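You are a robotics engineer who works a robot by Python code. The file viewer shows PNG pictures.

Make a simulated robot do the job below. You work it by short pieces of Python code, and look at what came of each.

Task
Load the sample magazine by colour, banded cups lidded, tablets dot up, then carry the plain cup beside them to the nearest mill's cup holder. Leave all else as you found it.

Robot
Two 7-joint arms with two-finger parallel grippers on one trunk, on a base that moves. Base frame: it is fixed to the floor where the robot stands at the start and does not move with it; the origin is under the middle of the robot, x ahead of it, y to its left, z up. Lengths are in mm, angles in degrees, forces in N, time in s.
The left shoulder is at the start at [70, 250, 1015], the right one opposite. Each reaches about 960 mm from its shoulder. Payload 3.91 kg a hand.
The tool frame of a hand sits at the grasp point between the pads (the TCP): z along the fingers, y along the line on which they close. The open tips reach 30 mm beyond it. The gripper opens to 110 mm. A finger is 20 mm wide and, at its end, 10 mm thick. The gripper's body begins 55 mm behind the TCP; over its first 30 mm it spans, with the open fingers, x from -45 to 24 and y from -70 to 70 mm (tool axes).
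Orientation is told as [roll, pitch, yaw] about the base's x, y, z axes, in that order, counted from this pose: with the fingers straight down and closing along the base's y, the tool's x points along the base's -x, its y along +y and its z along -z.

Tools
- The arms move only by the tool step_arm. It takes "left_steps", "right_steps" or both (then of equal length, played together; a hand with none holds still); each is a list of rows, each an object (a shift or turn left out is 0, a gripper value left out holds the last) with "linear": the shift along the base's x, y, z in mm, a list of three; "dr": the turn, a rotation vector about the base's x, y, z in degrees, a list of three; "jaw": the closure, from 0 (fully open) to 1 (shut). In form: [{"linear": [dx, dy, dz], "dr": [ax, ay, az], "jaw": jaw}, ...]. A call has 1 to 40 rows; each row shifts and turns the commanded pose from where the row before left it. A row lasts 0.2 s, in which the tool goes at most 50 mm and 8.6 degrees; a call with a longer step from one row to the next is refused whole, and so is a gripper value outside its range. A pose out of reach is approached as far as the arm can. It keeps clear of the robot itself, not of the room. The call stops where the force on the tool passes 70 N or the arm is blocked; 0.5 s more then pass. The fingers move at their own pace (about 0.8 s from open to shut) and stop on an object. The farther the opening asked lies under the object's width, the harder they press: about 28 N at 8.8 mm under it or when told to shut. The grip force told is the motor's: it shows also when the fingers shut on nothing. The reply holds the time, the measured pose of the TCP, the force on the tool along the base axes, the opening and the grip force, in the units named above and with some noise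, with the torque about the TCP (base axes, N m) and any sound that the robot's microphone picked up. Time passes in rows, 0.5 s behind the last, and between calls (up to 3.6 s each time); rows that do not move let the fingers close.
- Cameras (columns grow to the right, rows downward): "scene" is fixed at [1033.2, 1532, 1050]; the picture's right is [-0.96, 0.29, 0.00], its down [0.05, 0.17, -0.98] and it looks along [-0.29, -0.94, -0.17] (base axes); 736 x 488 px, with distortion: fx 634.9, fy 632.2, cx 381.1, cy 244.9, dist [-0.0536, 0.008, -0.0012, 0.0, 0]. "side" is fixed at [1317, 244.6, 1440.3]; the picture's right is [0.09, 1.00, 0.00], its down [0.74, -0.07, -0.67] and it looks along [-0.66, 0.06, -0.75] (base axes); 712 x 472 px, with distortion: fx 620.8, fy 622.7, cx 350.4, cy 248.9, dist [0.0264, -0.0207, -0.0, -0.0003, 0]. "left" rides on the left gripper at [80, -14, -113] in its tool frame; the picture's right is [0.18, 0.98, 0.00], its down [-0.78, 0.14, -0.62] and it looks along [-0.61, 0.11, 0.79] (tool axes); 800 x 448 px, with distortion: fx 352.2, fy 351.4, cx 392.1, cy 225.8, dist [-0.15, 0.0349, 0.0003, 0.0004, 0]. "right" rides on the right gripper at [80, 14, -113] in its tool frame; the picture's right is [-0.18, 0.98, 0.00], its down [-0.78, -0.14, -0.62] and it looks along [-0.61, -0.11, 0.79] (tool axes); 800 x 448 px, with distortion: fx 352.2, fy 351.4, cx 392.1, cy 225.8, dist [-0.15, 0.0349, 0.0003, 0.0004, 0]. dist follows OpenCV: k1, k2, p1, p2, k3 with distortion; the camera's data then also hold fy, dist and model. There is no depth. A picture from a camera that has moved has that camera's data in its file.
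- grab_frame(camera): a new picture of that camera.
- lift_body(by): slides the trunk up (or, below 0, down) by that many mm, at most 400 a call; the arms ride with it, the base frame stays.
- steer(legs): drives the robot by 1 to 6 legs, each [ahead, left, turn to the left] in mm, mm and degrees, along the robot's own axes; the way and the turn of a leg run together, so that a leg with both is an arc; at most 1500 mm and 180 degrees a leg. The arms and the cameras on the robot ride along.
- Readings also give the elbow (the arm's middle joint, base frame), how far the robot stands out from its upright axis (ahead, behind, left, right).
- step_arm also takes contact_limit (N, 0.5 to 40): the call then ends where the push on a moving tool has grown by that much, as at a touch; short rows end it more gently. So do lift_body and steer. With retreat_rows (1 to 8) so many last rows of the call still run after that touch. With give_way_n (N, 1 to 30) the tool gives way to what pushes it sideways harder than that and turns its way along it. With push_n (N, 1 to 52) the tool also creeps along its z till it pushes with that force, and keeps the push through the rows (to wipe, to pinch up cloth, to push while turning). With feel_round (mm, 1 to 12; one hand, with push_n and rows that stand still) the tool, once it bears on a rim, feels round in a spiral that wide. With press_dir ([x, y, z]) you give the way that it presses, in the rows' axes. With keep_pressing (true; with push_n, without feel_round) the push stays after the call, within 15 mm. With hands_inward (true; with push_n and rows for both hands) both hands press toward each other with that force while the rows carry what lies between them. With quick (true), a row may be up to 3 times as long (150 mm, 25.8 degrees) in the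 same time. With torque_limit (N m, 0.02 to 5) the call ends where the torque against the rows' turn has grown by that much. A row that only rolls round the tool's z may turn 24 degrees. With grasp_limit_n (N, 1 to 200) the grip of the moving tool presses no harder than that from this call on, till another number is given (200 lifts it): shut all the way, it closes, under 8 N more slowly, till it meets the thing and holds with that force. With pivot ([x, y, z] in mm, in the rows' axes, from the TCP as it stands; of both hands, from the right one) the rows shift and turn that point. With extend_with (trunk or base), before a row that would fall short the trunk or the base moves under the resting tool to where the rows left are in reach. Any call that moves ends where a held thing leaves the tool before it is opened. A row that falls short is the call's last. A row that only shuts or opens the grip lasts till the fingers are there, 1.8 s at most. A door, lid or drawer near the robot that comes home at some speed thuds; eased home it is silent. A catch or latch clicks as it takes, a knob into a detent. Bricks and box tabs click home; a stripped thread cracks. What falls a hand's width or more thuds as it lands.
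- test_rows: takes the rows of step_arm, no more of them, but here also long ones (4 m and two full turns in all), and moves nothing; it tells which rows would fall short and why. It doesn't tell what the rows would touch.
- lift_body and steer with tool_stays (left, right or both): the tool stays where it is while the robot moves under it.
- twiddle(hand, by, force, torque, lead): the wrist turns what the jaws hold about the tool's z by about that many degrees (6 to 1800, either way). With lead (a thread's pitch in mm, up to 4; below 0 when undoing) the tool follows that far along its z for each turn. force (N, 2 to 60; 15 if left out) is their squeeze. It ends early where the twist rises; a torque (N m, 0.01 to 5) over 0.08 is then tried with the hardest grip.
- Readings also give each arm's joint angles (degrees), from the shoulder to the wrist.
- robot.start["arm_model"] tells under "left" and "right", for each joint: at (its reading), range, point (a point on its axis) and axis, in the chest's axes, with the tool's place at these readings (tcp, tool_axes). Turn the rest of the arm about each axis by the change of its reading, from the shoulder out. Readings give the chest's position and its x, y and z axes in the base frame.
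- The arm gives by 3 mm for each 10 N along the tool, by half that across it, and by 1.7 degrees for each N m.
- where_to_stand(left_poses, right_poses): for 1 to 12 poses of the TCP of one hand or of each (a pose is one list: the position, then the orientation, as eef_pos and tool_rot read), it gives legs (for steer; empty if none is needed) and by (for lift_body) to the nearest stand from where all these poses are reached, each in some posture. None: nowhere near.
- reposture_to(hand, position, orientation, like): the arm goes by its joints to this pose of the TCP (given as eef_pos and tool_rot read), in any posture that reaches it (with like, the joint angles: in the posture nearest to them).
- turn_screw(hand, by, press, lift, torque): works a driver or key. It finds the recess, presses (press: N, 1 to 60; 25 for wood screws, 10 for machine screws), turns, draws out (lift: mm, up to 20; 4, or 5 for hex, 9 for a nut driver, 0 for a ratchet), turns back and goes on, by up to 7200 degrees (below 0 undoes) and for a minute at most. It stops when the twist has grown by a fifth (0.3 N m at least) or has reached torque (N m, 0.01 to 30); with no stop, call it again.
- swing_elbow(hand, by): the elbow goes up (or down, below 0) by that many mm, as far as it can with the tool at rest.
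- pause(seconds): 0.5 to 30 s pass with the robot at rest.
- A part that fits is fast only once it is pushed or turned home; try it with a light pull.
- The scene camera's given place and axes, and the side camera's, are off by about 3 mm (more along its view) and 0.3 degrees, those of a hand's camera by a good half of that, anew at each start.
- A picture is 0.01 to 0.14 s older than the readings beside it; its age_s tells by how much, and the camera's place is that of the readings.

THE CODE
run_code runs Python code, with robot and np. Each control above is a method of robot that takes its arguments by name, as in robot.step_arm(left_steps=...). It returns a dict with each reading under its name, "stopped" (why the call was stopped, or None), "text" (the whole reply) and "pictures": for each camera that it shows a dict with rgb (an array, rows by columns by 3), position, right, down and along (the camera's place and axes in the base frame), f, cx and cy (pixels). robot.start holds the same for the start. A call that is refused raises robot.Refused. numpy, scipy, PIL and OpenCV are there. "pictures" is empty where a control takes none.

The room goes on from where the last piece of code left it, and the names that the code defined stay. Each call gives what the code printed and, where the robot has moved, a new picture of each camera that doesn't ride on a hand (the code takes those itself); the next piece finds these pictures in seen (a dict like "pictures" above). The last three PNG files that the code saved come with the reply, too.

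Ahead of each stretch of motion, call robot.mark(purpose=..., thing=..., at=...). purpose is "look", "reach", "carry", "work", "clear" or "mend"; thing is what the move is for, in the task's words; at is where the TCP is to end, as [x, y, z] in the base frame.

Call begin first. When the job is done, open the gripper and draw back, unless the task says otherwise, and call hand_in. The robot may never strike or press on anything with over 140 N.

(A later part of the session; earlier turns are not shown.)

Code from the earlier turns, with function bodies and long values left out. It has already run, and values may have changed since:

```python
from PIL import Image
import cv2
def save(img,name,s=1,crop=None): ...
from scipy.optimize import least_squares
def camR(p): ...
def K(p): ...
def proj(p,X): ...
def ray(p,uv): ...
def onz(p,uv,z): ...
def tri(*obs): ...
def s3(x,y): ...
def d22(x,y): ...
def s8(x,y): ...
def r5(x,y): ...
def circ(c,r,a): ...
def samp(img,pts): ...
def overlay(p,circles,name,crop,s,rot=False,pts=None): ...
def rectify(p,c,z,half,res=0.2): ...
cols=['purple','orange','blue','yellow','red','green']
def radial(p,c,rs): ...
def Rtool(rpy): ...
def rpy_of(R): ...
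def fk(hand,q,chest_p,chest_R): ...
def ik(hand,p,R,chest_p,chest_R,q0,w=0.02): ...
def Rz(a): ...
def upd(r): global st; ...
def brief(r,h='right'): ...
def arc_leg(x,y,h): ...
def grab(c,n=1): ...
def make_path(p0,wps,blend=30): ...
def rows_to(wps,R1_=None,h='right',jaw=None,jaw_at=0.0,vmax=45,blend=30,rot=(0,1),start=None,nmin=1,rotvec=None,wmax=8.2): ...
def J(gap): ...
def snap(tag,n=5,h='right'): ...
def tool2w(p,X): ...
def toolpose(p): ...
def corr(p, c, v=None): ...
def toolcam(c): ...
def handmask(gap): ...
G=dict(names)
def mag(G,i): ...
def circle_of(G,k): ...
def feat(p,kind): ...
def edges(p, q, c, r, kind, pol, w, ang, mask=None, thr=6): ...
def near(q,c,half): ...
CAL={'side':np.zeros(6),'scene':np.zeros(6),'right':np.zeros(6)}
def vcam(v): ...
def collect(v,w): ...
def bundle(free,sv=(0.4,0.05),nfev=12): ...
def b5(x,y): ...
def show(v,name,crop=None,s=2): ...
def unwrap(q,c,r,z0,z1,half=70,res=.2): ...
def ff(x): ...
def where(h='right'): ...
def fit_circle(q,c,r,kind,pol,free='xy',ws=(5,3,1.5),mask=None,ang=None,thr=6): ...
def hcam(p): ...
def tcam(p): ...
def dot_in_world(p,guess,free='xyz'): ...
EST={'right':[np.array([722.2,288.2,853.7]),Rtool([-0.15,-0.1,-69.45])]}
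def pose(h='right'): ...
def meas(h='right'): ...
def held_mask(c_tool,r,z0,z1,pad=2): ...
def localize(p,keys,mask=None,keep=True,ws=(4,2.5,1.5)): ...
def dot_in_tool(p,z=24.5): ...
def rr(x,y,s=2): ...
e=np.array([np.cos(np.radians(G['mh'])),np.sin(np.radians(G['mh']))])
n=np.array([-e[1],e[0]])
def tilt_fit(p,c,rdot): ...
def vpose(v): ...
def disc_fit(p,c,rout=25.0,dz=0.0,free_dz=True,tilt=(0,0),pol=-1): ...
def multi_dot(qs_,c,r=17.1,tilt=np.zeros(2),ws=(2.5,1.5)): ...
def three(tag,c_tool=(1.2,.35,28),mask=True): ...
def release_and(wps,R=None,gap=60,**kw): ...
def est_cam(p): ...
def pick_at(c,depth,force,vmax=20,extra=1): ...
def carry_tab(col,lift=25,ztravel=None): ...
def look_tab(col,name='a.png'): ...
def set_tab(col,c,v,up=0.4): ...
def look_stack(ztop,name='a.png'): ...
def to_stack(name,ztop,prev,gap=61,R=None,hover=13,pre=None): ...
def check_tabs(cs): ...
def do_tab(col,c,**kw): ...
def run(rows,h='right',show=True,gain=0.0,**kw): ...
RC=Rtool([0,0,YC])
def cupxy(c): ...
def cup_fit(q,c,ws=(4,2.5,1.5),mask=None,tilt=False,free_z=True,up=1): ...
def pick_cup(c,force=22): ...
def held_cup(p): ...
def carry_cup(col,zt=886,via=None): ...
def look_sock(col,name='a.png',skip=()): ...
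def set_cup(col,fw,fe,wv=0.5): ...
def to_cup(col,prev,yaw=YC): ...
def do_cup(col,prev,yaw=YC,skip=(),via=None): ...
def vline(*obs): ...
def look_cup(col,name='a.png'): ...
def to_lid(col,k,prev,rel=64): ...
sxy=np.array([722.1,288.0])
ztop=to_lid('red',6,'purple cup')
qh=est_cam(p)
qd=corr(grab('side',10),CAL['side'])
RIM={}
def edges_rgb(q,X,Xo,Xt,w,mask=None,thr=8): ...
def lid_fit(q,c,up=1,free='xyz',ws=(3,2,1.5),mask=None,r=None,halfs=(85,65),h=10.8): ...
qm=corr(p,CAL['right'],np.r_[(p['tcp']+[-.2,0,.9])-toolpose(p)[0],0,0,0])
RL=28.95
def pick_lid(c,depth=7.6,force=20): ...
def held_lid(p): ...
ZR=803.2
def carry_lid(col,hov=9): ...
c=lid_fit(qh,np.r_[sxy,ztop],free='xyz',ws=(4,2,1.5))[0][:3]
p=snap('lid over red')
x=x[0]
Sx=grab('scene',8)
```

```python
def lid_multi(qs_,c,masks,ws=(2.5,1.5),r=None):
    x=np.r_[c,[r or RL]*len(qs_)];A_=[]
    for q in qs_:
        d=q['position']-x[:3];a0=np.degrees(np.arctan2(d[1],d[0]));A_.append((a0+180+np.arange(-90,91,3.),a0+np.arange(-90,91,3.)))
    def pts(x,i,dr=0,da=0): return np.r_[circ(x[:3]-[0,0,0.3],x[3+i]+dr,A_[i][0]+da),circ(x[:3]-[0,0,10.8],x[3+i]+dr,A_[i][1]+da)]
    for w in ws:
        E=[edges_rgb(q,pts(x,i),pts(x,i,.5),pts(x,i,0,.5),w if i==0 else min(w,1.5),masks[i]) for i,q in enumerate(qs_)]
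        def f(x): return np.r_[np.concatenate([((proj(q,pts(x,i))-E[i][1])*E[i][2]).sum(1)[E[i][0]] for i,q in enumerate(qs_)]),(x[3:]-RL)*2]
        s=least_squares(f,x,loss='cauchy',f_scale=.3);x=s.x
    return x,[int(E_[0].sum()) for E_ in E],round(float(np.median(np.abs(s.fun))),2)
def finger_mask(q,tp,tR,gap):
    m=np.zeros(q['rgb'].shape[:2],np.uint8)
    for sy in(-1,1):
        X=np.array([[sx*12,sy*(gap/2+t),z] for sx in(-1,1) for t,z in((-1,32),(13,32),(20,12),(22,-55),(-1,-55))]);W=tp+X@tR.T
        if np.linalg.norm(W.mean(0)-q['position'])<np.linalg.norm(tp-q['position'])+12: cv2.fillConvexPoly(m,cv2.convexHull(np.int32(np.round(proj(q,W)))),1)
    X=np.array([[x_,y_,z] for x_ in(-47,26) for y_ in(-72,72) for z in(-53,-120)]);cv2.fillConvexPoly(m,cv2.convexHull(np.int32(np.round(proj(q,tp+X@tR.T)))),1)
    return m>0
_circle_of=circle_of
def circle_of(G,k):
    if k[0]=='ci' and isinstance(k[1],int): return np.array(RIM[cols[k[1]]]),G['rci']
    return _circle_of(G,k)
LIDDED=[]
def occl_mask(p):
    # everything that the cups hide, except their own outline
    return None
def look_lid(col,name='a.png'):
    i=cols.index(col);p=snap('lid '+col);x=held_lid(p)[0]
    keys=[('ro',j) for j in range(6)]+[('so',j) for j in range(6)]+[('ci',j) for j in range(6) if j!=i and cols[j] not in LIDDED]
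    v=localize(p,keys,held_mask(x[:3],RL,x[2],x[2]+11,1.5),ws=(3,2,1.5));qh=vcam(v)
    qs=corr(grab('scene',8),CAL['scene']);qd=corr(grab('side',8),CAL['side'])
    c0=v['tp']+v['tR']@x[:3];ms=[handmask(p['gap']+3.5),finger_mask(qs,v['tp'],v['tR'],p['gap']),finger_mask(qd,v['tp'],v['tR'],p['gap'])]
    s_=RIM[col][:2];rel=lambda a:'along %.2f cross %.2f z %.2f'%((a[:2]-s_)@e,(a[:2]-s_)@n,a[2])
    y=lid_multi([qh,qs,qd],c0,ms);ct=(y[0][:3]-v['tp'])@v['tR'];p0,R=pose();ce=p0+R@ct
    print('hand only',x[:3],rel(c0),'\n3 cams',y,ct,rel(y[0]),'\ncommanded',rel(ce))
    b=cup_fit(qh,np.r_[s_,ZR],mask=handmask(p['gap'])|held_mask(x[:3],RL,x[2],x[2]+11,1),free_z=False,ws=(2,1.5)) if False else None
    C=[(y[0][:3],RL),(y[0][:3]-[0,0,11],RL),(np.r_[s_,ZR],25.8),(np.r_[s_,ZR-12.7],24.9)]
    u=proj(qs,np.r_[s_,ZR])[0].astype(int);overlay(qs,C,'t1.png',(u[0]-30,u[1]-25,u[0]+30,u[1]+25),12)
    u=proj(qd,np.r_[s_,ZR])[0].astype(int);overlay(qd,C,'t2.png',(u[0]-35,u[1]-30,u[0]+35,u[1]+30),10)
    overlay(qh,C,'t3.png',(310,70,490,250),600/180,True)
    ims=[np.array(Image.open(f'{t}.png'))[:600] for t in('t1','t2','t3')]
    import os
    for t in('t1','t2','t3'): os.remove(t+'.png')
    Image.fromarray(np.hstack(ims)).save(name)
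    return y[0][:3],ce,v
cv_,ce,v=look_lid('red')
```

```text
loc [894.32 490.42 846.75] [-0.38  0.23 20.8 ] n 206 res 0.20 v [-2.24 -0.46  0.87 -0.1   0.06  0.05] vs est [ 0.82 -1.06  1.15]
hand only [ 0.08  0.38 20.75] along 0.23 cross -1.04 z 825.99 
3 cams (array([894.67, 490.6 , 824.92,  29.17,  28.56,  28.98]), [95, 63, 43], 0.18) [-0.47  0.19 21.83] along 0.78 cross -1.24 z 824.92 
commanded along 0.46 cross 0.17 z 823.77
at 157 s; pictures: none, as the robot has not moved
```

View /workdir/runs/start0/a.png

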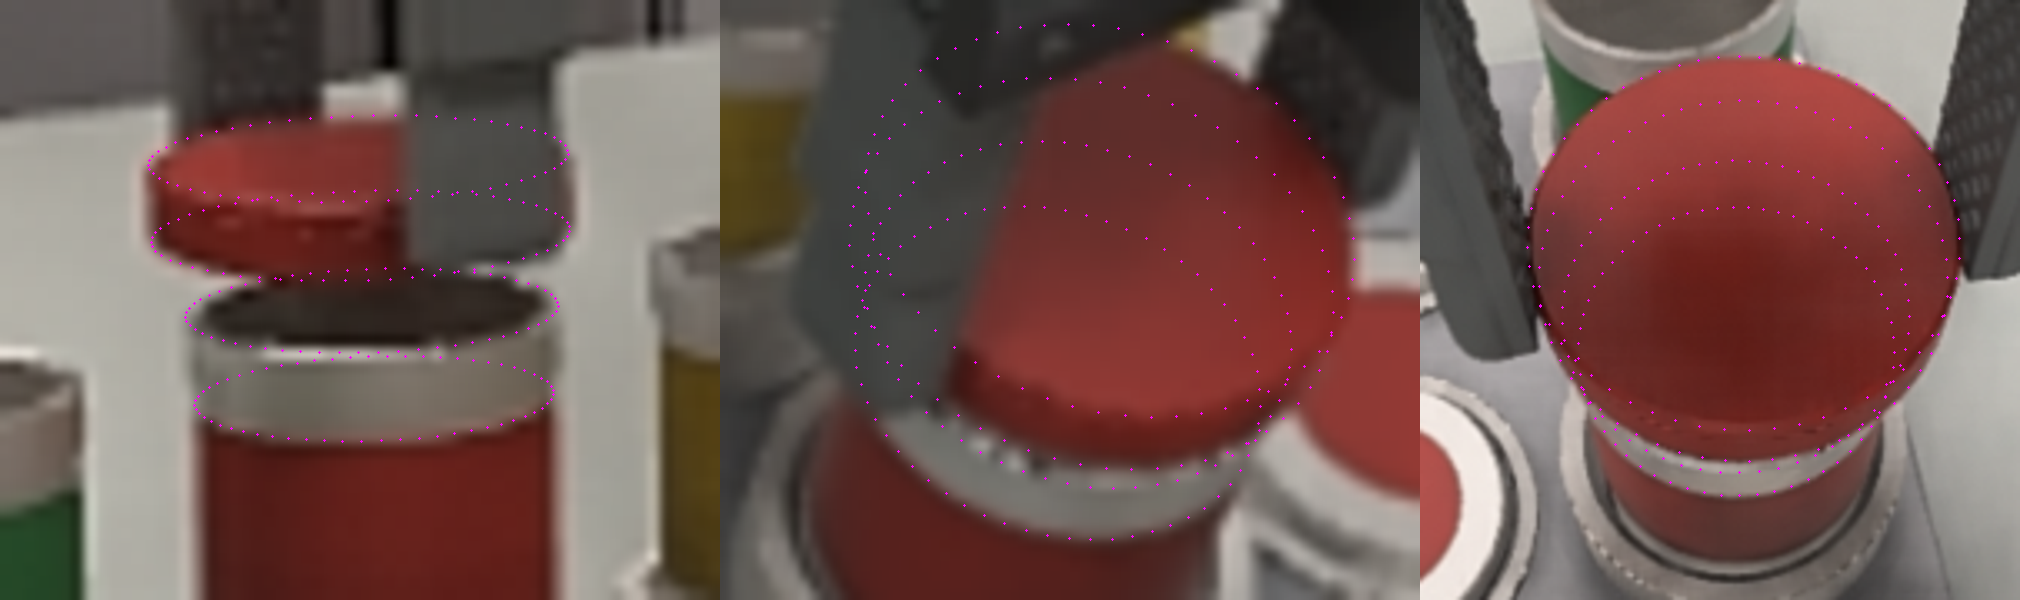

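```python
def ov_img(p,circles,crop,s,rot=False):
    im=Image.fromarray(np.clip(p['rgb'],0,255).astype(np.uint8)).crop(crop); a=np.array(im.resize((int(im.width*s),int(im.height*s)),Image.BICUBIC))
    for c,r in circles:
        for q in ((proj(p,circ(c,r,np.arange(0,360,6.)))-crop[:2]+.5)*s-.5):
            if np.all(np.abs(q)<1e5): cv2.circle(a,(int(round(q[0])),int(round(q[1]))),1,(255,0,255),-1)
    return a[::-1,::-1] if rot else a
def held_lid(p): return lid_fit(tcam(p),[0,0.27,22.4],up=-1,ws=(4,2,1.5),mask=handmask(p['gap']+3.5),r=29.17)
def look_lid(col,name='a.png'):
    i=cols.index(col);p=snap('lid '+col);x=held_lid(p)[0]
    keys=[('ro',j) for j in range(6)]+[('so',j) for j in range(6)]+[('ci',j) for j in range(6) if j!=i and cols[j] not in LIDDED]
    v=localize(p,keys,held_mask(x[:3],RL,x[2],x[2]+11,1.5),ws=(3,2,1.5));qh=vcam(v)
    qs=corr(grab('scene',8),CAL['scene']);qd=corr(grab('side',8),CAL['side'])
    c0=v['tp']+v['tR']@x[:3];ms=[handmask(p['gap']+3.5),finger_mask(qs,v['tp'],v['tR'],p['gap']),finger_mask(qd,v['tp'],v['tR'],p['gap'])]
    s_=RIM[col][:2];rel=lambda a:'along %.2f cross %.2f z %.2f'%((a[:2]-s_)@e,(a[:2]-s_)@n,a[2])
    y=lid_multi([qh,qs,qd],c0,ms);ct=(y[0][:3]-v['tp'])@v['tR'];p0,R=pose();ce=p0+R@ct
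    print('hand only',x[:3],rel(c0),'\n3 cams',y,ct,rel(y[0]),'\ncommanded',rel(ce))
    C=[(y[0][:3],RL),(y[0][:3]-[0,0,11],RL),(np.r_[s_,ZR-12.7],24.9)]
    u=proj(qs,np.r_[s_,ZR])[0].astype(int);w=proj(qd,np.r_[s_,ZR])[0].astype(int)
    Image.fromarray(np.hstack([ov_img(qs,C,(u[0]-25,u[1]-25,u[0]+25,u[1]+25),10),ov_img(qd,C,(w[0]-31,w[1]-32,w[0]+31,w[1]+31),8)[:500],ov_img(qh,C,(310,70,490,250),2.8,True)[:500]])).save(name)
    return y[0][:3],ce,v
def set_lid(col,cv_,ce,wv=0.35,zend=804.8):
    f=wv*cv_+(1-wv)*(ce+np.r_[-0.3*e,0.3]);d=np.r_[RIM[col][:2],zend]-f;p0,_=pose();print('d',d)
    return run(rows_to([p0+[d[0],d[1],-4],p0+d],None,vmax=4,blend=2),contact_limit=4)
r=set_lid('red',cv_,ce)
cv_,ce,v=look_lid('red')
```

```text
d [ -0.47   0.17 -19.57]
t 158.9 stop None | right [891.8, 493.6, 826.2] [-0.2, -0.1, 20.7] F [1.2, 1.3, 4.1] gap 57.3 15.7 elbow [771.8, 141.8, 969.3] q [79.1, 39.7, -72.2, 77.1, -100.8, 98.5, -126.6]
   > right joints allow a turn about the tool's z of: [300.0, -40.0]
   > heard: snap
   est [893.04 491.65 826.03] [-0.07  0.01 20.59] innov [-0.81  1.06  1.12] [-0.16 -0.11  0.09]
   loc [892.99 491.4  827.51] [-0.32  0.14 20.71] n 159 res 0.19 v [ 0.47 -0.32 -0.48 -0.1   0.06  0.09] vs est [-0.04 -0.24  1.48]
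hand only [-0.46  0.26 21.68] along -0.09 cross 0.24 z 805.83 
3 cams (array([893.34, 491.62, 805.77,  29.19,  28.83,  28.94]), [71, 59, 32], 0.11) [-0.45  0.2  21.74] along -0.10 cross 0.19 z 805.77 
commanded along 0.07 cross 0.50 z 804.29
at 159 s; pictures: scene, side, a.png
```

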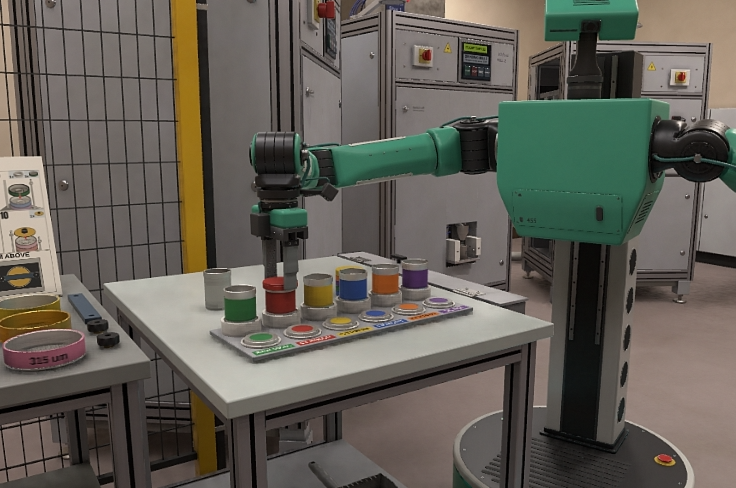

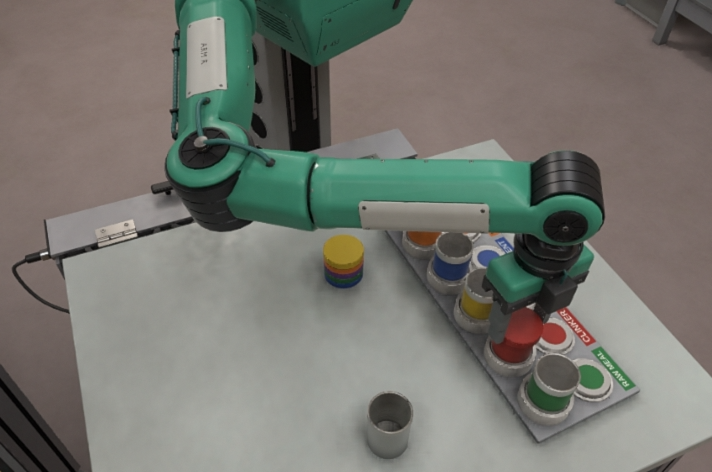

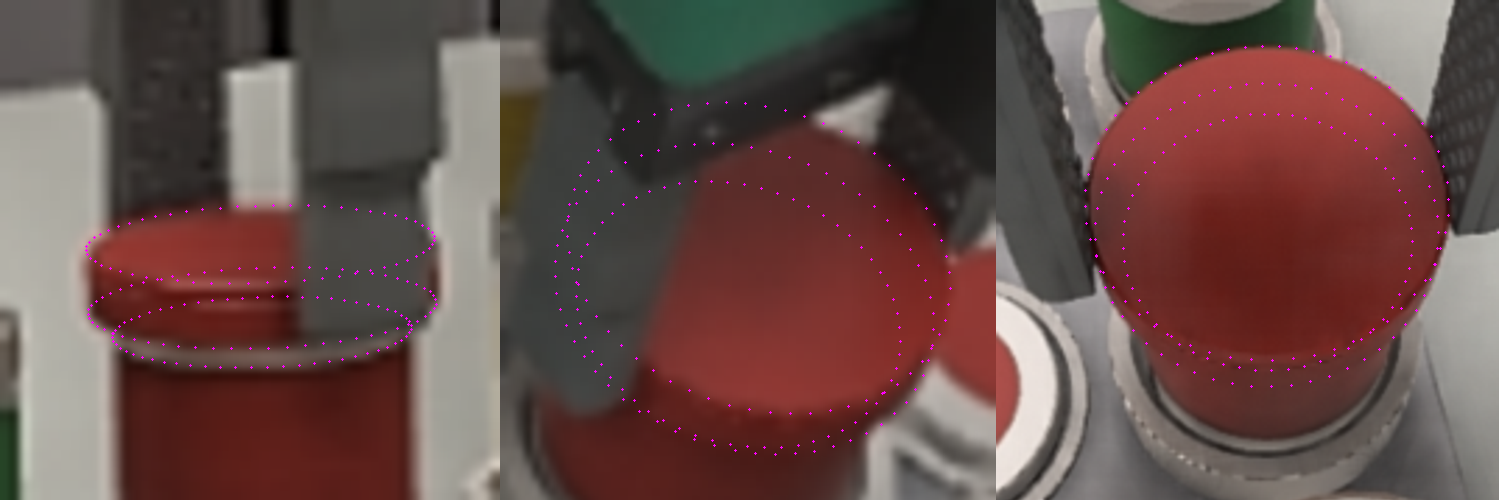

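```python
def set_lid(col,cv_,ce,wv=0.35,zend=804.5):
    f=wv*cv_+(1-wv)*(ce+np.r_[-0.3*e,0.3]);d=np.r_[RIM[col][:2],zend]-f;p0,_=pose();print('d',d)
    return run(rows_to([p0+[d[0],d[1],-4],p0+d],None,vmax=4,blend=2),contact_limit=7)
def do_lid(col,k,prev):
    ztop=to_lid(col,k,prev,rel=70)
    p=snap('over %s lid'%col);qh=est_cam(p)
    x=lid_fit(qh,np.r_[sxy,ztop],free='xyz',ws=(5,2,1.5),r=29.1);print('lid',x,'expected z',ztop)
    xf=lid_fit(qh,np.r_[x[0][:2],ztop],free='xyr',ws=(2,1.5));print('   fixed z',xf)
    Image.fromarray(ov_img(qh,[(x[0][:3],RL),(x[0][:3]-[0,0,11],RL)],(290,40,510,240),3,True)).save('b.png')
    assert np.linalg.norm(x[0][:3]-np.r_[sxy,ztop])<4 and x[3]<0.4
    c=(x[0][:3]+xf[0][:3])/2
    pick_lid(c,7.2); carry_lid(col)
    cv_,ce,v=look_lid(col,'c.png'); assert np.linalg.norm(cv_[:2]-RIM[col][:2])<3.5 and np.linalg.norm(cv_-ce)<3.2
    r=set_lid(col,cv_,ce); SNAP[col]='snap' in r['text']
    return look_lid(col,'a.png')
SNAP={'red':True};LIDDED.append('red')
cv_,ce,v=do_lid('yellow',5,'red lid')
```

```text
t 162.7 stop None | right [721.5, 287.3, 816.2] [0.1, 0.1, 20.6] F [0.5, 0.6, 0.1] gap 70.4 0.1 elbow [707.7, -86.6, 976.9] q [71.5, 73.8, -70.0, 127.3, -92.6, 94.7, -109.3]
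   > right joints allow a turn about the tool's z of: [280.0, -60.0]
   est [722.1  288.   816.35] [ 0.01  0.02 20.56] innov [-0.4  -1.02  0.1 ] [-0.02  0.16  0.05]
lid (array([722.32, 289.48, 773.77,  29.1 ]), 57, 39, 0.22) expected z 774.35
   fixed z (array([722.03, 289.44, 774.35,  29.  ]), 57, 38, 0.22)
t 164.7 stop None | right [722.8, 289.3, 797.5] [0.2, 0.1, 20.6] F [-0.5, 0.1, 0.7] gap 58.0 16.2 elbow [709.8, -83.7, 974.2] q [69.4, 73.5, -70.9, 127.2, -94.9, 92.5, -109.3]
   > right joints allow a turn about the tool's z of: [280.0, -60.0]
   est [722.28 289.21 796.86] [ 0.04  0.04 20.57] innov [0.12 0.34 0.6 ] [0.15 0.17 0.1 ]
t 168.0 stop None | right [822.6, 466.0, 846.1] [-0.1, 0.0, 20.6] F [0.1, 0.7, 0.9] gap 58.0 16.2 elbow [769.6, 104.3, 961.9] q [77.8, 45.2, -69.6, 93.8, -98.1, 102.0, -115.6]
   > right joints allow a turn about the tool's z of: [290.0, -50.0]
   est [823.99 466.61 845.6 ] [-0.01  0.   20.56] innov [-0.25 -0.84  0.39] [-0.09 -0.02  0.07]
   loc [824.08 464.94 845.74] [-0.12  0.09 20.69] n 177 res 0.19 v [-0.7  -0.57 -0.07 -0.05  0.05  0.05] vs est [ 0.09 -1.67  0.14]
hand only [-0.25  0.22 22.94] along -0.29 cross -1.42 z 822.79 
3 cams (array([824.09, 465.11, 823.01,  29.13,  28.94,  29.32]), [100, 67, 50], 0.2) [-0.11  0.2  22.73] along -0.43 cross -1.43 z 823.01 
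commanded along 0.11 cross 0.20 z 822.87
d [  0.13   0.45 -18.61]
t 169.7 stop None | right [823.6, 468.1, 828.1] [0.0, 0.0, 20.6] F [0.4, -0.3, 2.3] gap 58.0 16.3 elbow [767.5, 106.0, 956.4] q [76.4, 45.1, -70.2, 93.6, -99.2, 100.4, -115.8]
   > right joints allow a turn about the tool's z of: [290.0, -50.0]
   > heard: snap
   est [824.11 467.05 826.99] [-0.02  0.01 20.57] innov [-0.65  0.18  1.69] [-0.07  0.04  0.05]
   loc [824.03 466.52 828.55] [-0.17  0.11 20.69] n 164 res 0.19 v [ 0.67  0.13 -0.73 -0.03 -0.02  0.06] vs est [-0.09 -0.53  1.57]
hand only [-0.03  0.25 22.82] along -0.01 cross 0.09 z 805.74 
3 cams (array([823.79, 466.64, 805.96,  29.14,  28.94,  29.07]), [80, 58, 44], 0.19) [ 0.13  0.26 22.6 ] along -0.17 cross 0.10 z 805.96 
commanded along 0.14 cross 0.62 z 804.39
at 170 s; pictures: scene, side, b.png, c.png, a.png
```

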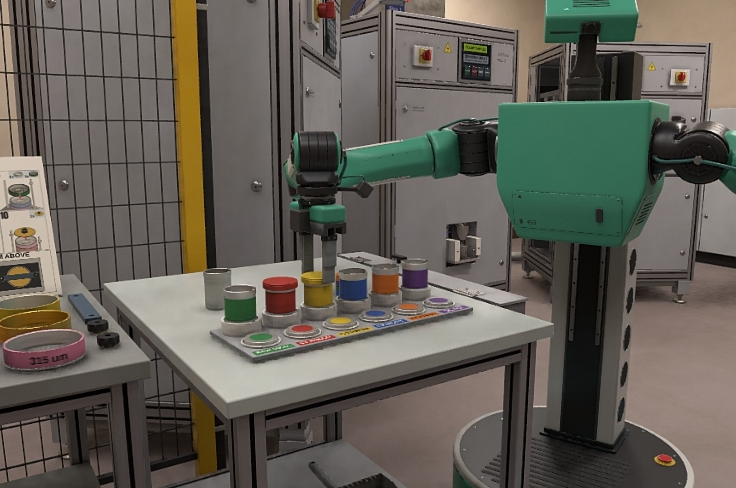

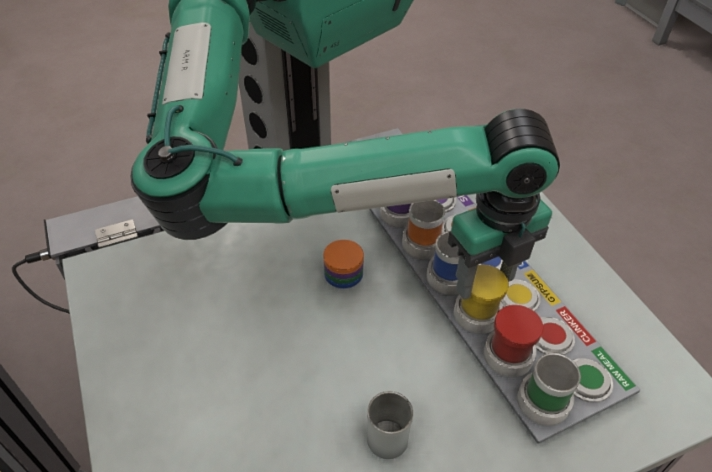

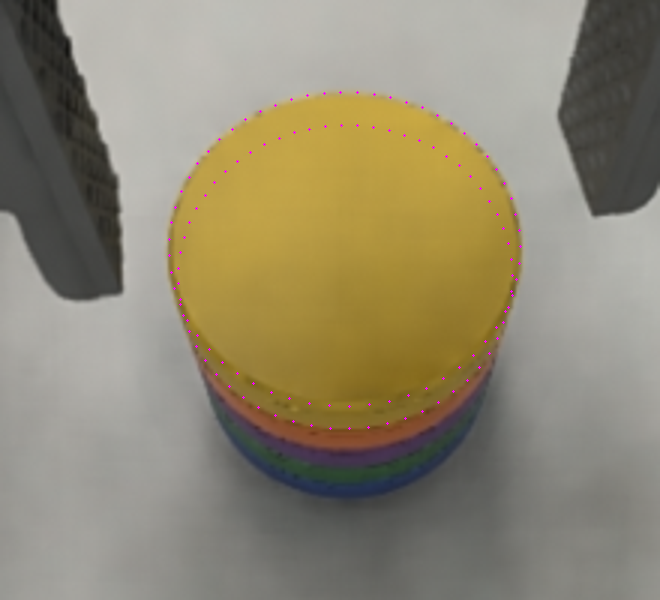

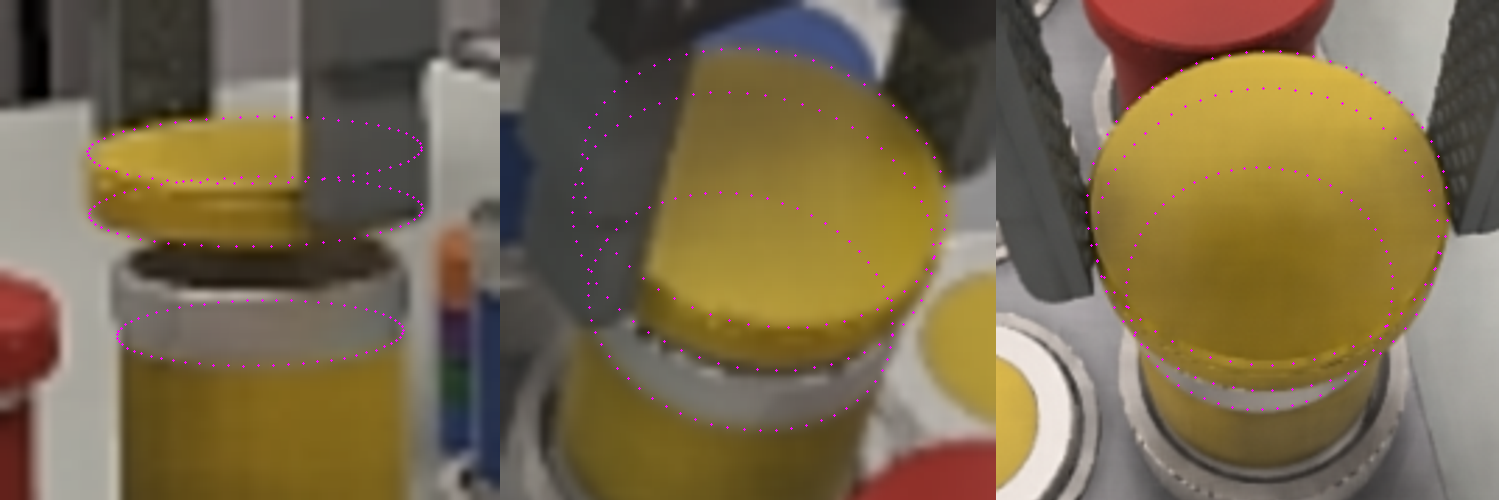

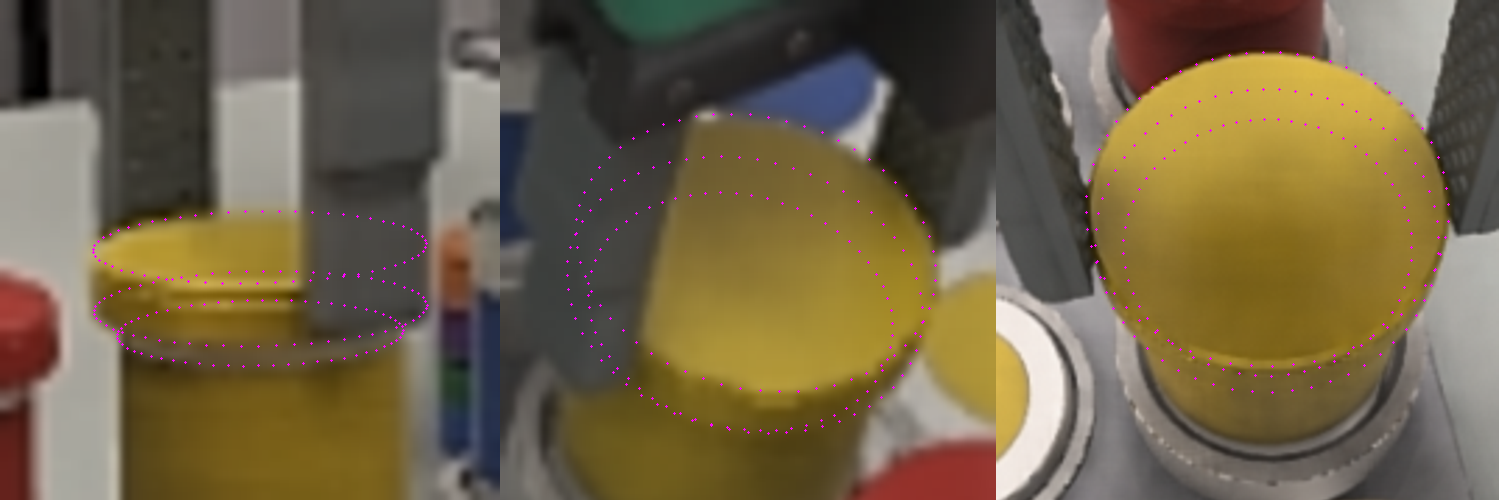

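```python
LIDDED.append('yellow')
cv_,ce,v=do_lid('orange',4,'yellow lid')
```

```text
t 173.1 stop None | right [723.5, 286.8, 804.3] [-0.1, 0.1, 20.6] F [-0.2, 1.4, -1.3] gap 70.0 0.0 elbow [707.7, -82.4, 972.2] q [66.0, 73.3, -66.9, 127.1, -95.5, 94.0, -109.6]
   > right joints allow a turn about the tool's z of: [280.0, -60.0]
   est [722.1  288.   805.38] [-0.02  0.01 20.56] innov [ 1.2  -0.49 -0.9 ] [-0.18  0.02  0.05]
lid (array([721.11, 289.44, 763.29,  29.1 ]), 57, 41, 0.19) expected z 763.38
   fixed z (array([721.06, 289.41, 763.38,  29.08]), 57, 41, 0.12)
t 175.4 stop None | right [720.8, 289.1, 786.7] [0.3, -0.1, 20.6] F [-1.2, -0.1, 0.1] gap 57.6 17.5 elbow [708.2, -84.7, 966.5] q [63.9, 73.3, -67.9, 127.2, -97.6, 91.8, -109.5]
   > right joints allow a turn about the tool's z of: [280.0, -60.0]
   est [721.18 289.18 786.13] [ 0.01  0.   20.56] innov [ 0.39 -0.83  0.31] [0.23 0.01 0.03]
t 178.2 stop None | right [684.6, 413.9, 847.5] [0.2, -0.1, 20.6] F [0.6, -0.6, -0.1] gap 57.6 17.1 elbow [766.2, 54.7, 968.5] q [78.0, 52.3, -72.5, 121.0, -92.4, 100.3, -94.4]
   > right joints allow a turn about the tool's z of: [260.0, -70.0]
   est [684.84 414.24 845.6 ] [ 0.02 -0.01 20.56] innov [-0.01 -0.63  1.54] [ 0.15 -0.03  0.06]
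   loc [684.53 413.34 846.91] [-0.11  0.01 20.64] n 195 res 0.20 v [-0.5   0.34  0.19 -0.18  0.01  0.02] vs est [-0.3  -0.9   1.31]
hand only [-1.3   0.17 23.4 ] along 0.70 cross -0.61 z 823.51 
3 cams (array([685.83, 413.91, 823.29,  29.24,  29.02,  28.94]), [100, 72, 59], 0.14) [-1.42  0.12 23.62] along 0.81 cross -0.66 z 823.29 
commanded along 1.43 cross 0.13 z 821.98
d [ -1.    -0.22 -18.14]
t 179.9 stop None | right [683.4, 414.6, 828.8] [0.2, -0.2, 20.6] F [0.4, -1.2, 4.4] gap 57.6 16.9 elbow [761.7, 55.1, 963.0] q [76.3, 52.2, -73.4, 121.1, -94.6, 98.9, -94.5]
   > right joints allow a turn about the tool's z of: [270.0, -70.0]
   > heard: snap
   est [683.83 414.03 827.46] [ 0.03 -0.04 20.57] innov [-0.28  0.53  1.53] [ 0.16 -0.11  0.07]
   loc [683.45 414.41 828.42] [-0.06 -0.06 20.64] n 165 res 0.22 v [-0.17  0.15 -0.68 -0.13  0.04 -0.01] vs est [-0.38  0.38  0.95]
hand only [-1.2   0.18 23.36] along -0.02 cross 0.80 z 805.06 
3 cams (array([684.28, 414.93, 805.52,  29.09,  28.97,  29.04]), [79, 53, 64], 0.12) [-0.94  0.22 22.9 ] along -0.28 cross 0.84 z 805.52 
commanded along -0.06 cross 0.38 z 804.56
at 180 s; pictures: scene, side, b.png, c.png, a.png
```

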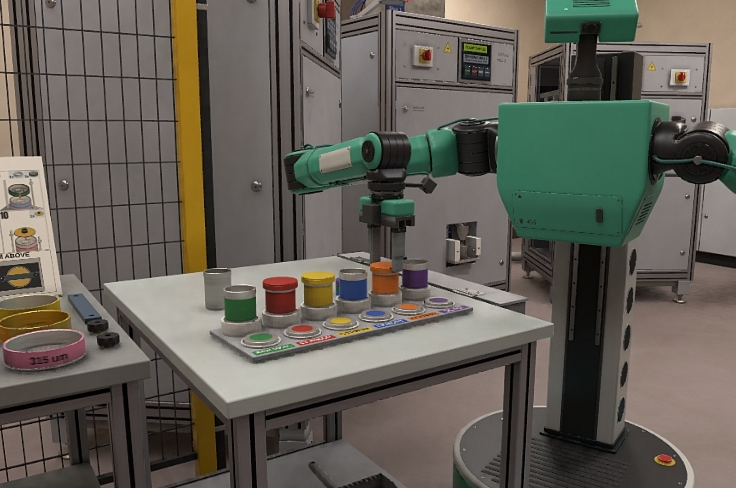

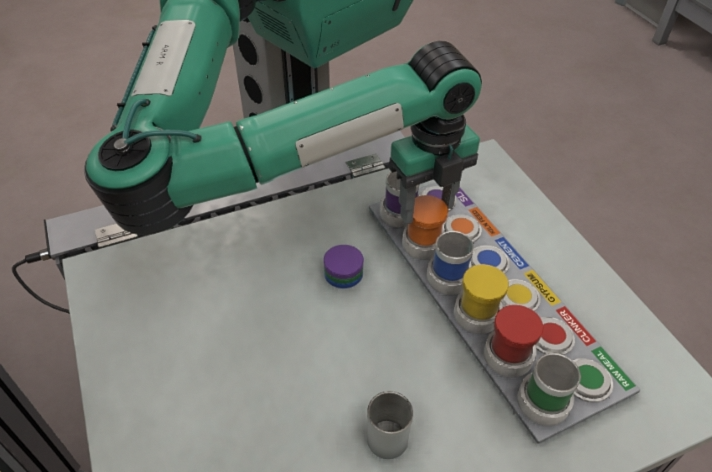

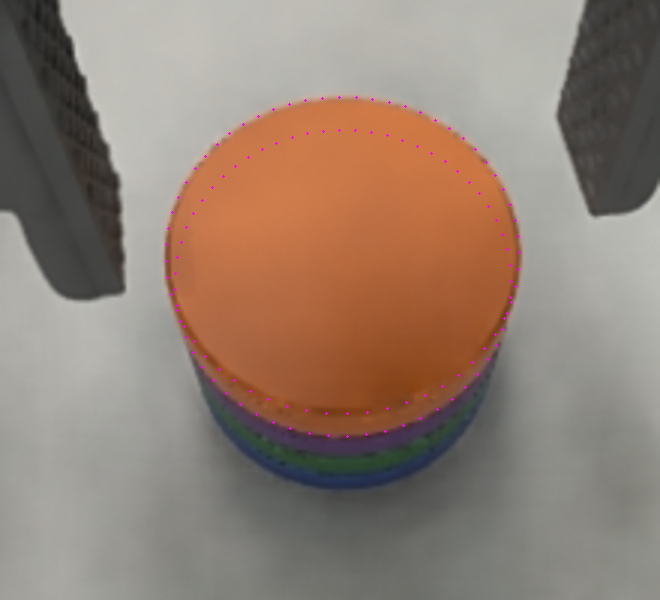

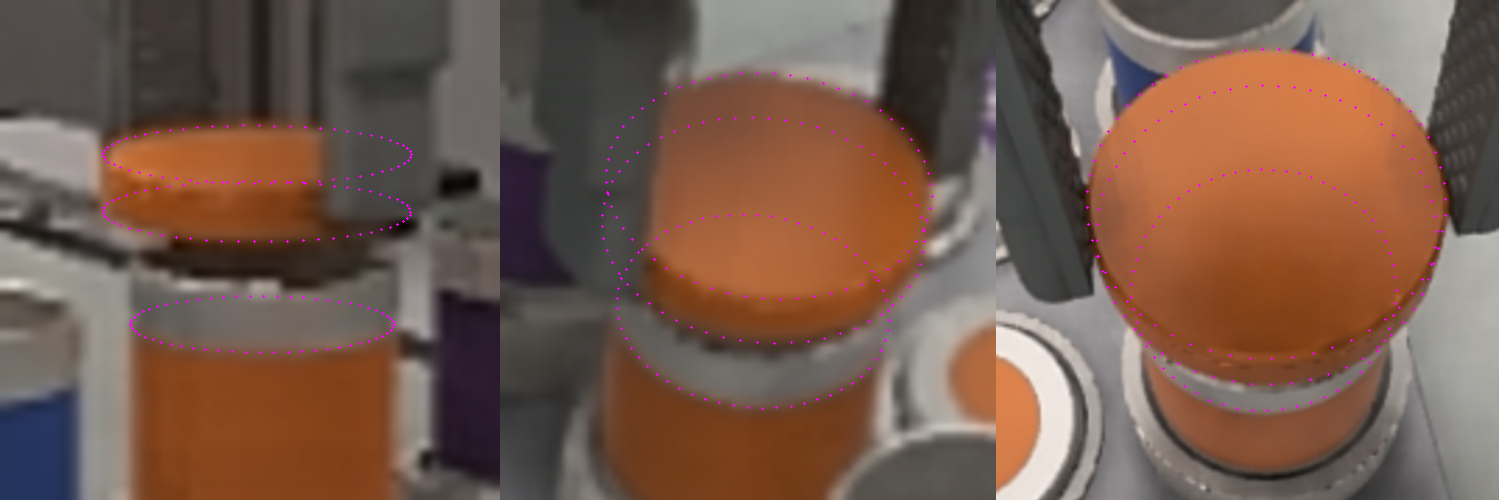

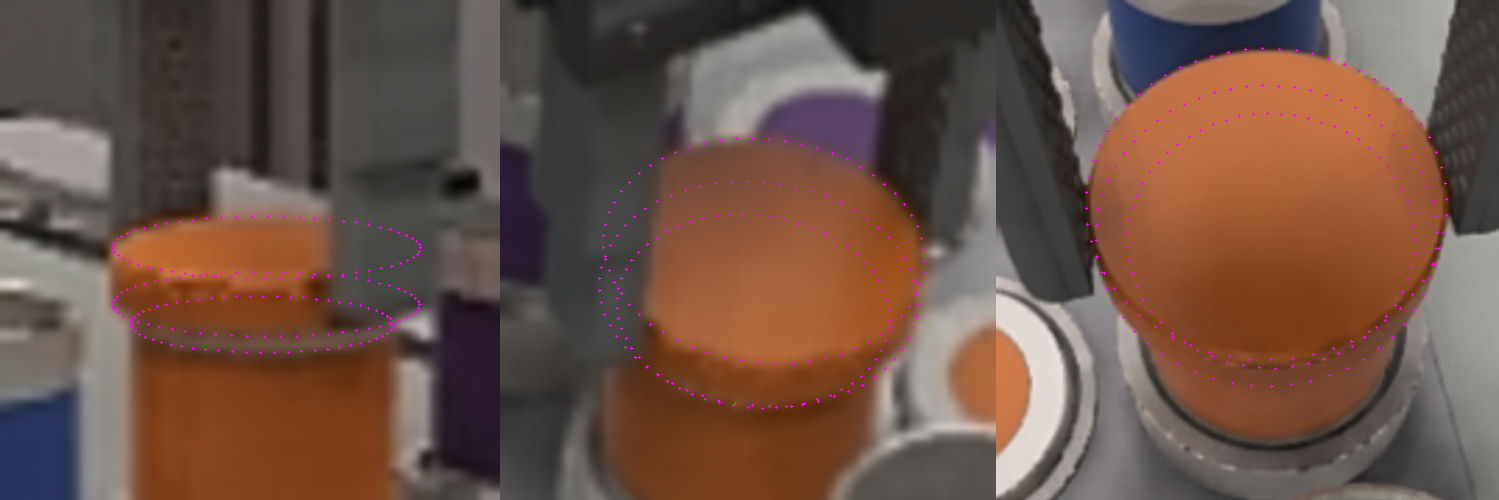

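```python
LIDDED.append('orange');EST['right'][0]+=np.array([0,-0.1,0.3])
cv_,ce,v=do_lid('purple',3,'orange lid')
```

```text
t 183.5 stop None | right [721.9, 288.7, 793.3] [0.2, 0.0, 20.6] F [0.4, -0.3, 0.3] gap 69.8 0.1 elbow [707.8, -82.3, 974.2] q [68.2, 73.5, -71.6, 127.1, -96.4, 91.5, -109.2]
   > right joints allow a turn about the tool's z of: [280.0, -60.0]
   est [722.1  288.   794.41] [ 0.01  0.01 20.56] innov [-0.72  0.39 -0.76] [0.06 0.07 0.03]
lid (array([723.1 , 287.96, 753.1 ,  29.1 ]), 57, 40, 0.2) expected z 752.41
   fixed z (array([723.46, 288.02, 752.41,  29.23]), 57, 39, 0.17)
t 185.5 stop None | right [723.3, 289.6, 774.3] [0.0, 0.1, 20.6] F [-0.1, 0.2, 0.1] gap 57.6 16.5 elbow [709.1, -82.3, 972.9] q [66.4, 73.3, -72.6, 126.4, -98.4, 89.7, -109.7]
   > right joints allow a turn about the tool's z of: [280.0, -60.0]
   est [723.38 287.74 775.55] [ 0.    0.03 20.56] innov [ 0.37  0.84 -0.57] [-0.09  0.11  0.03]
t 188.6 stop None | right [615.7, 390.0, 845.8] [0.3, -0.1, 20.5] F [-0.3, 0.1, -1.1] gap 57.4 14.7 elbow [765.0, 55.7, 968.5] q [76.2, 52.4, -71.5, 132.5, -91.5, 100.9, -83.2]
   > right joints allow a turn about the tool's z of: [250.0, -80.0]
   est [615.95 389.24 845.6 ] [ 0.03 -0.01 20.55] innov [-0.26 -0.09  0.44] [ 0.21 -0.02 -0.02]
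   loc [615.93 387.89 846.24] [ 0.06 -0.06 20.58] n 130 res 0.19 v [ 0.28 -0.38 -0.03 -0.02  0.01  0.02] vs est [-0.02 -1.35  0.64]
hand only [ 0.49  0.2  23.25] along -0.96 cross -1.02 z 822.99 
3 cams (array([615.32, 387.92, 823.15,  29.15,  29.7 ,  29.03]), [99, 69, 53], 0.18) [ 0.58  0.22 23.09] along -1.06 cross -1.01 z 823.15 
commanded along -0.58 cross 0.23 z 822.51
d [  0.81   0.52 -18.43]
t 190.4 stop None | right [617.5, 389.7, 827.8] [0.2, 0.0, 20.5] F [-2.3, 0.6, 5.5] gap 57.4 15.0 elbow [761.9, 49.4, 957.9] q [74.3, 52.5, -72.7, 132.2, -94.0, 99.6, -83.8]
   > right joints allow a turn about the tool's z of: [250.0, -80.0]
   > heard: snap
   est [616.76 389.76 827.17] [ 0.04 -0.01 20.54] innov [ 0.58 -0.76  1.9 ] [ 0.09  0.07 -0.06]
   loc [616.67 388.82 828.76] [ 0.06  0.14 20.59] n 124 res 0.20 v [-0.31  0.46 -1.43 -0.05  0.09  0.11] vs est [-0.1  -0.94  1.59]
hand only [ 0.66  0.21 23.14] along -0.19 cross -0.41 z 805.62 
3 cams (array([616.  , 388.8 , 805.43,  29.21,  27.9 ,  29.06]), [73, 64, 61], 0.11) [ 0.57  0.19 23.33] along -0.11 cross -0.43 z 805.43 
commanded along 0.37 cross 0.41 z 803.84
at 190 s; pictures: scene, side, b.png, c.png, a.png
```

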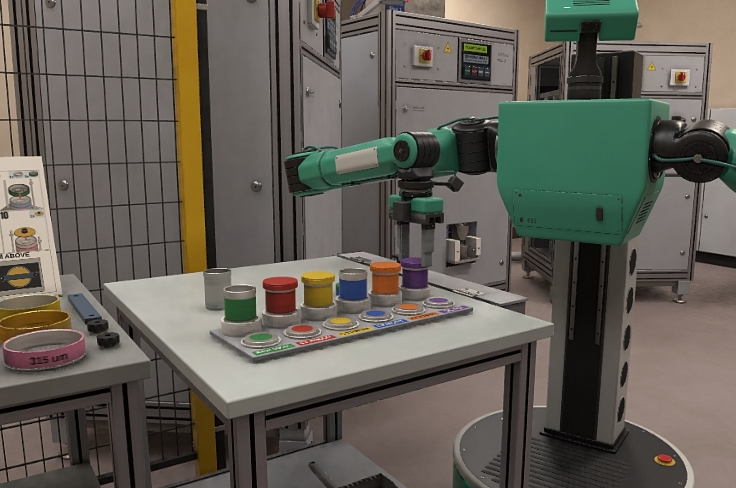

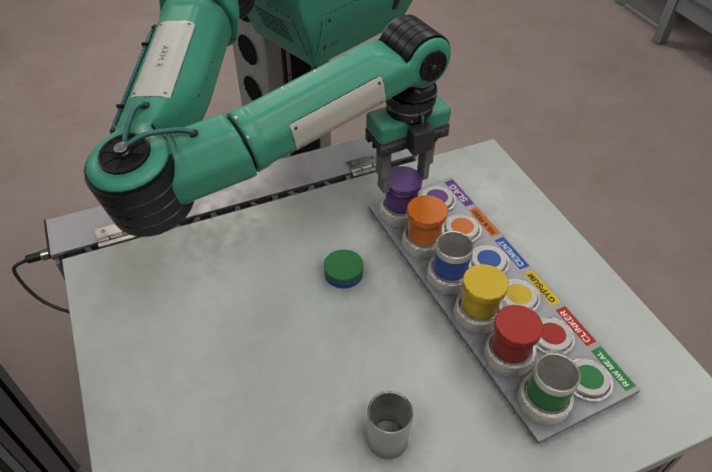

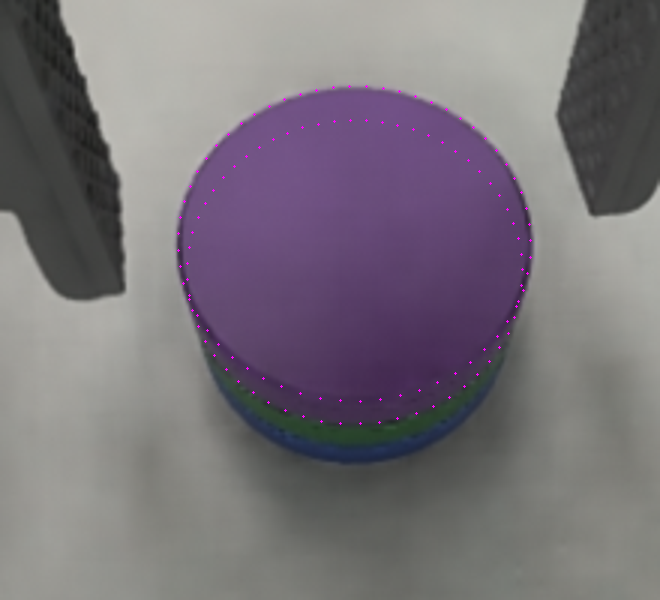

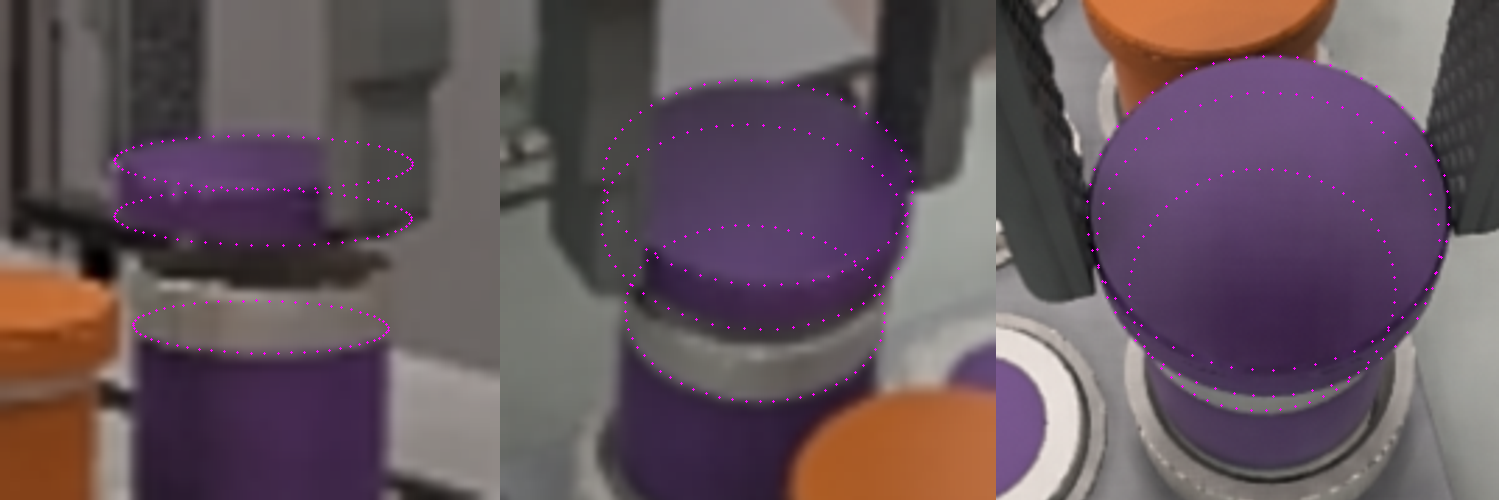

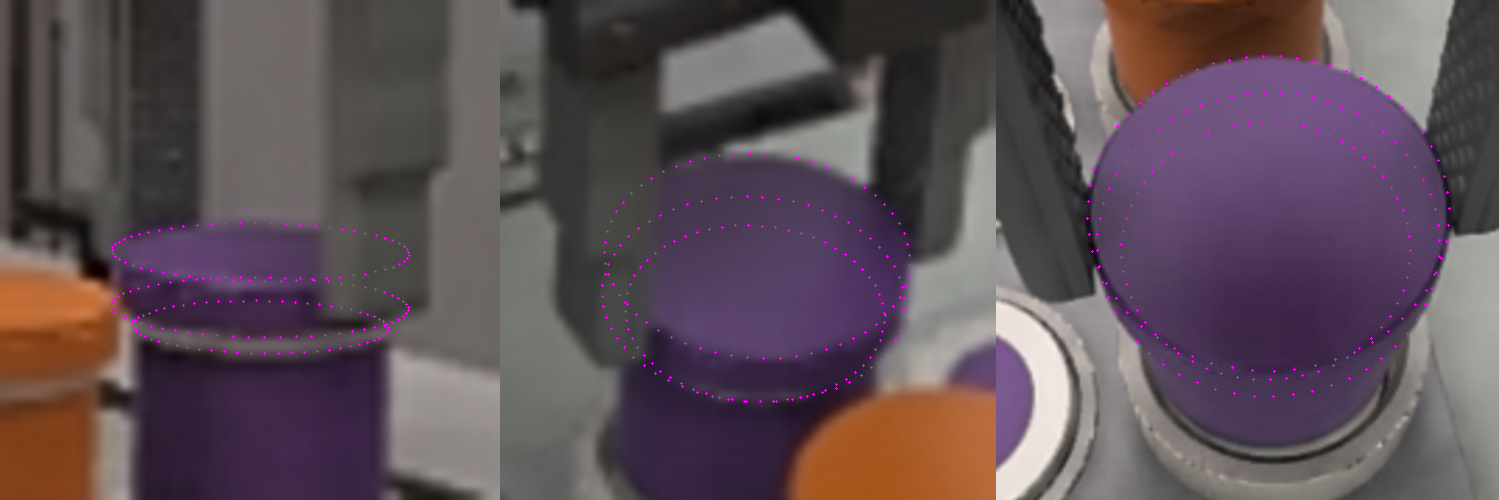

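```python
LIDDED.append('purple')
cv_,ce,v=do_lid('green',2,'purple lid')
```

```text
t 194.2 stop None | right [720.9, 288.4, 782.1] [0.2, 0.0, 20.5] F [0.1, -0.2, -0.2] gap 70.3 0.1 elbow [707.3, -84.0, 971.2] q [65.4, 73.4, -70.7, 127.0, -98.1, 90.5, -109.3]
   > right joints allow a turn about the tool's z of: [280.0, -60.0]
   est [722.1  288.   783.44] [ 0.01  0.01 20.55] innov [-1.06 -0.08 -1.52] [ 0.07  0.09 -0.02]
lid (array([718.27, 287.69, 748.15,  29.1 ]), 50, 32, 0.33) expected z 741.44
   fixed z (array([719.18, 287.93, 741.44,  29.91]), 13, 11, 0.34)
Traceback (most recent call last):
  File "code59", line 3, in <module>
    cv_,ce,v=do_lid('green',2,'purple lid')
             ~~~~~~^^^^^^^^^^^^^^^^^^^^^^^^
  File "code56", line 11, in do_lid
    assert np.linalg.norm(x[0][:3]-np.r_[sxy,ztop])<4 and x[3]<0.4
           ^^^^^^^^^^^^^^^^^^^^^^^^^^^^^^^^^^^^^^^^^^^^^^^^^^^^^^^
AssertionError
at 194 s; pictures: scene, side, b.png
```

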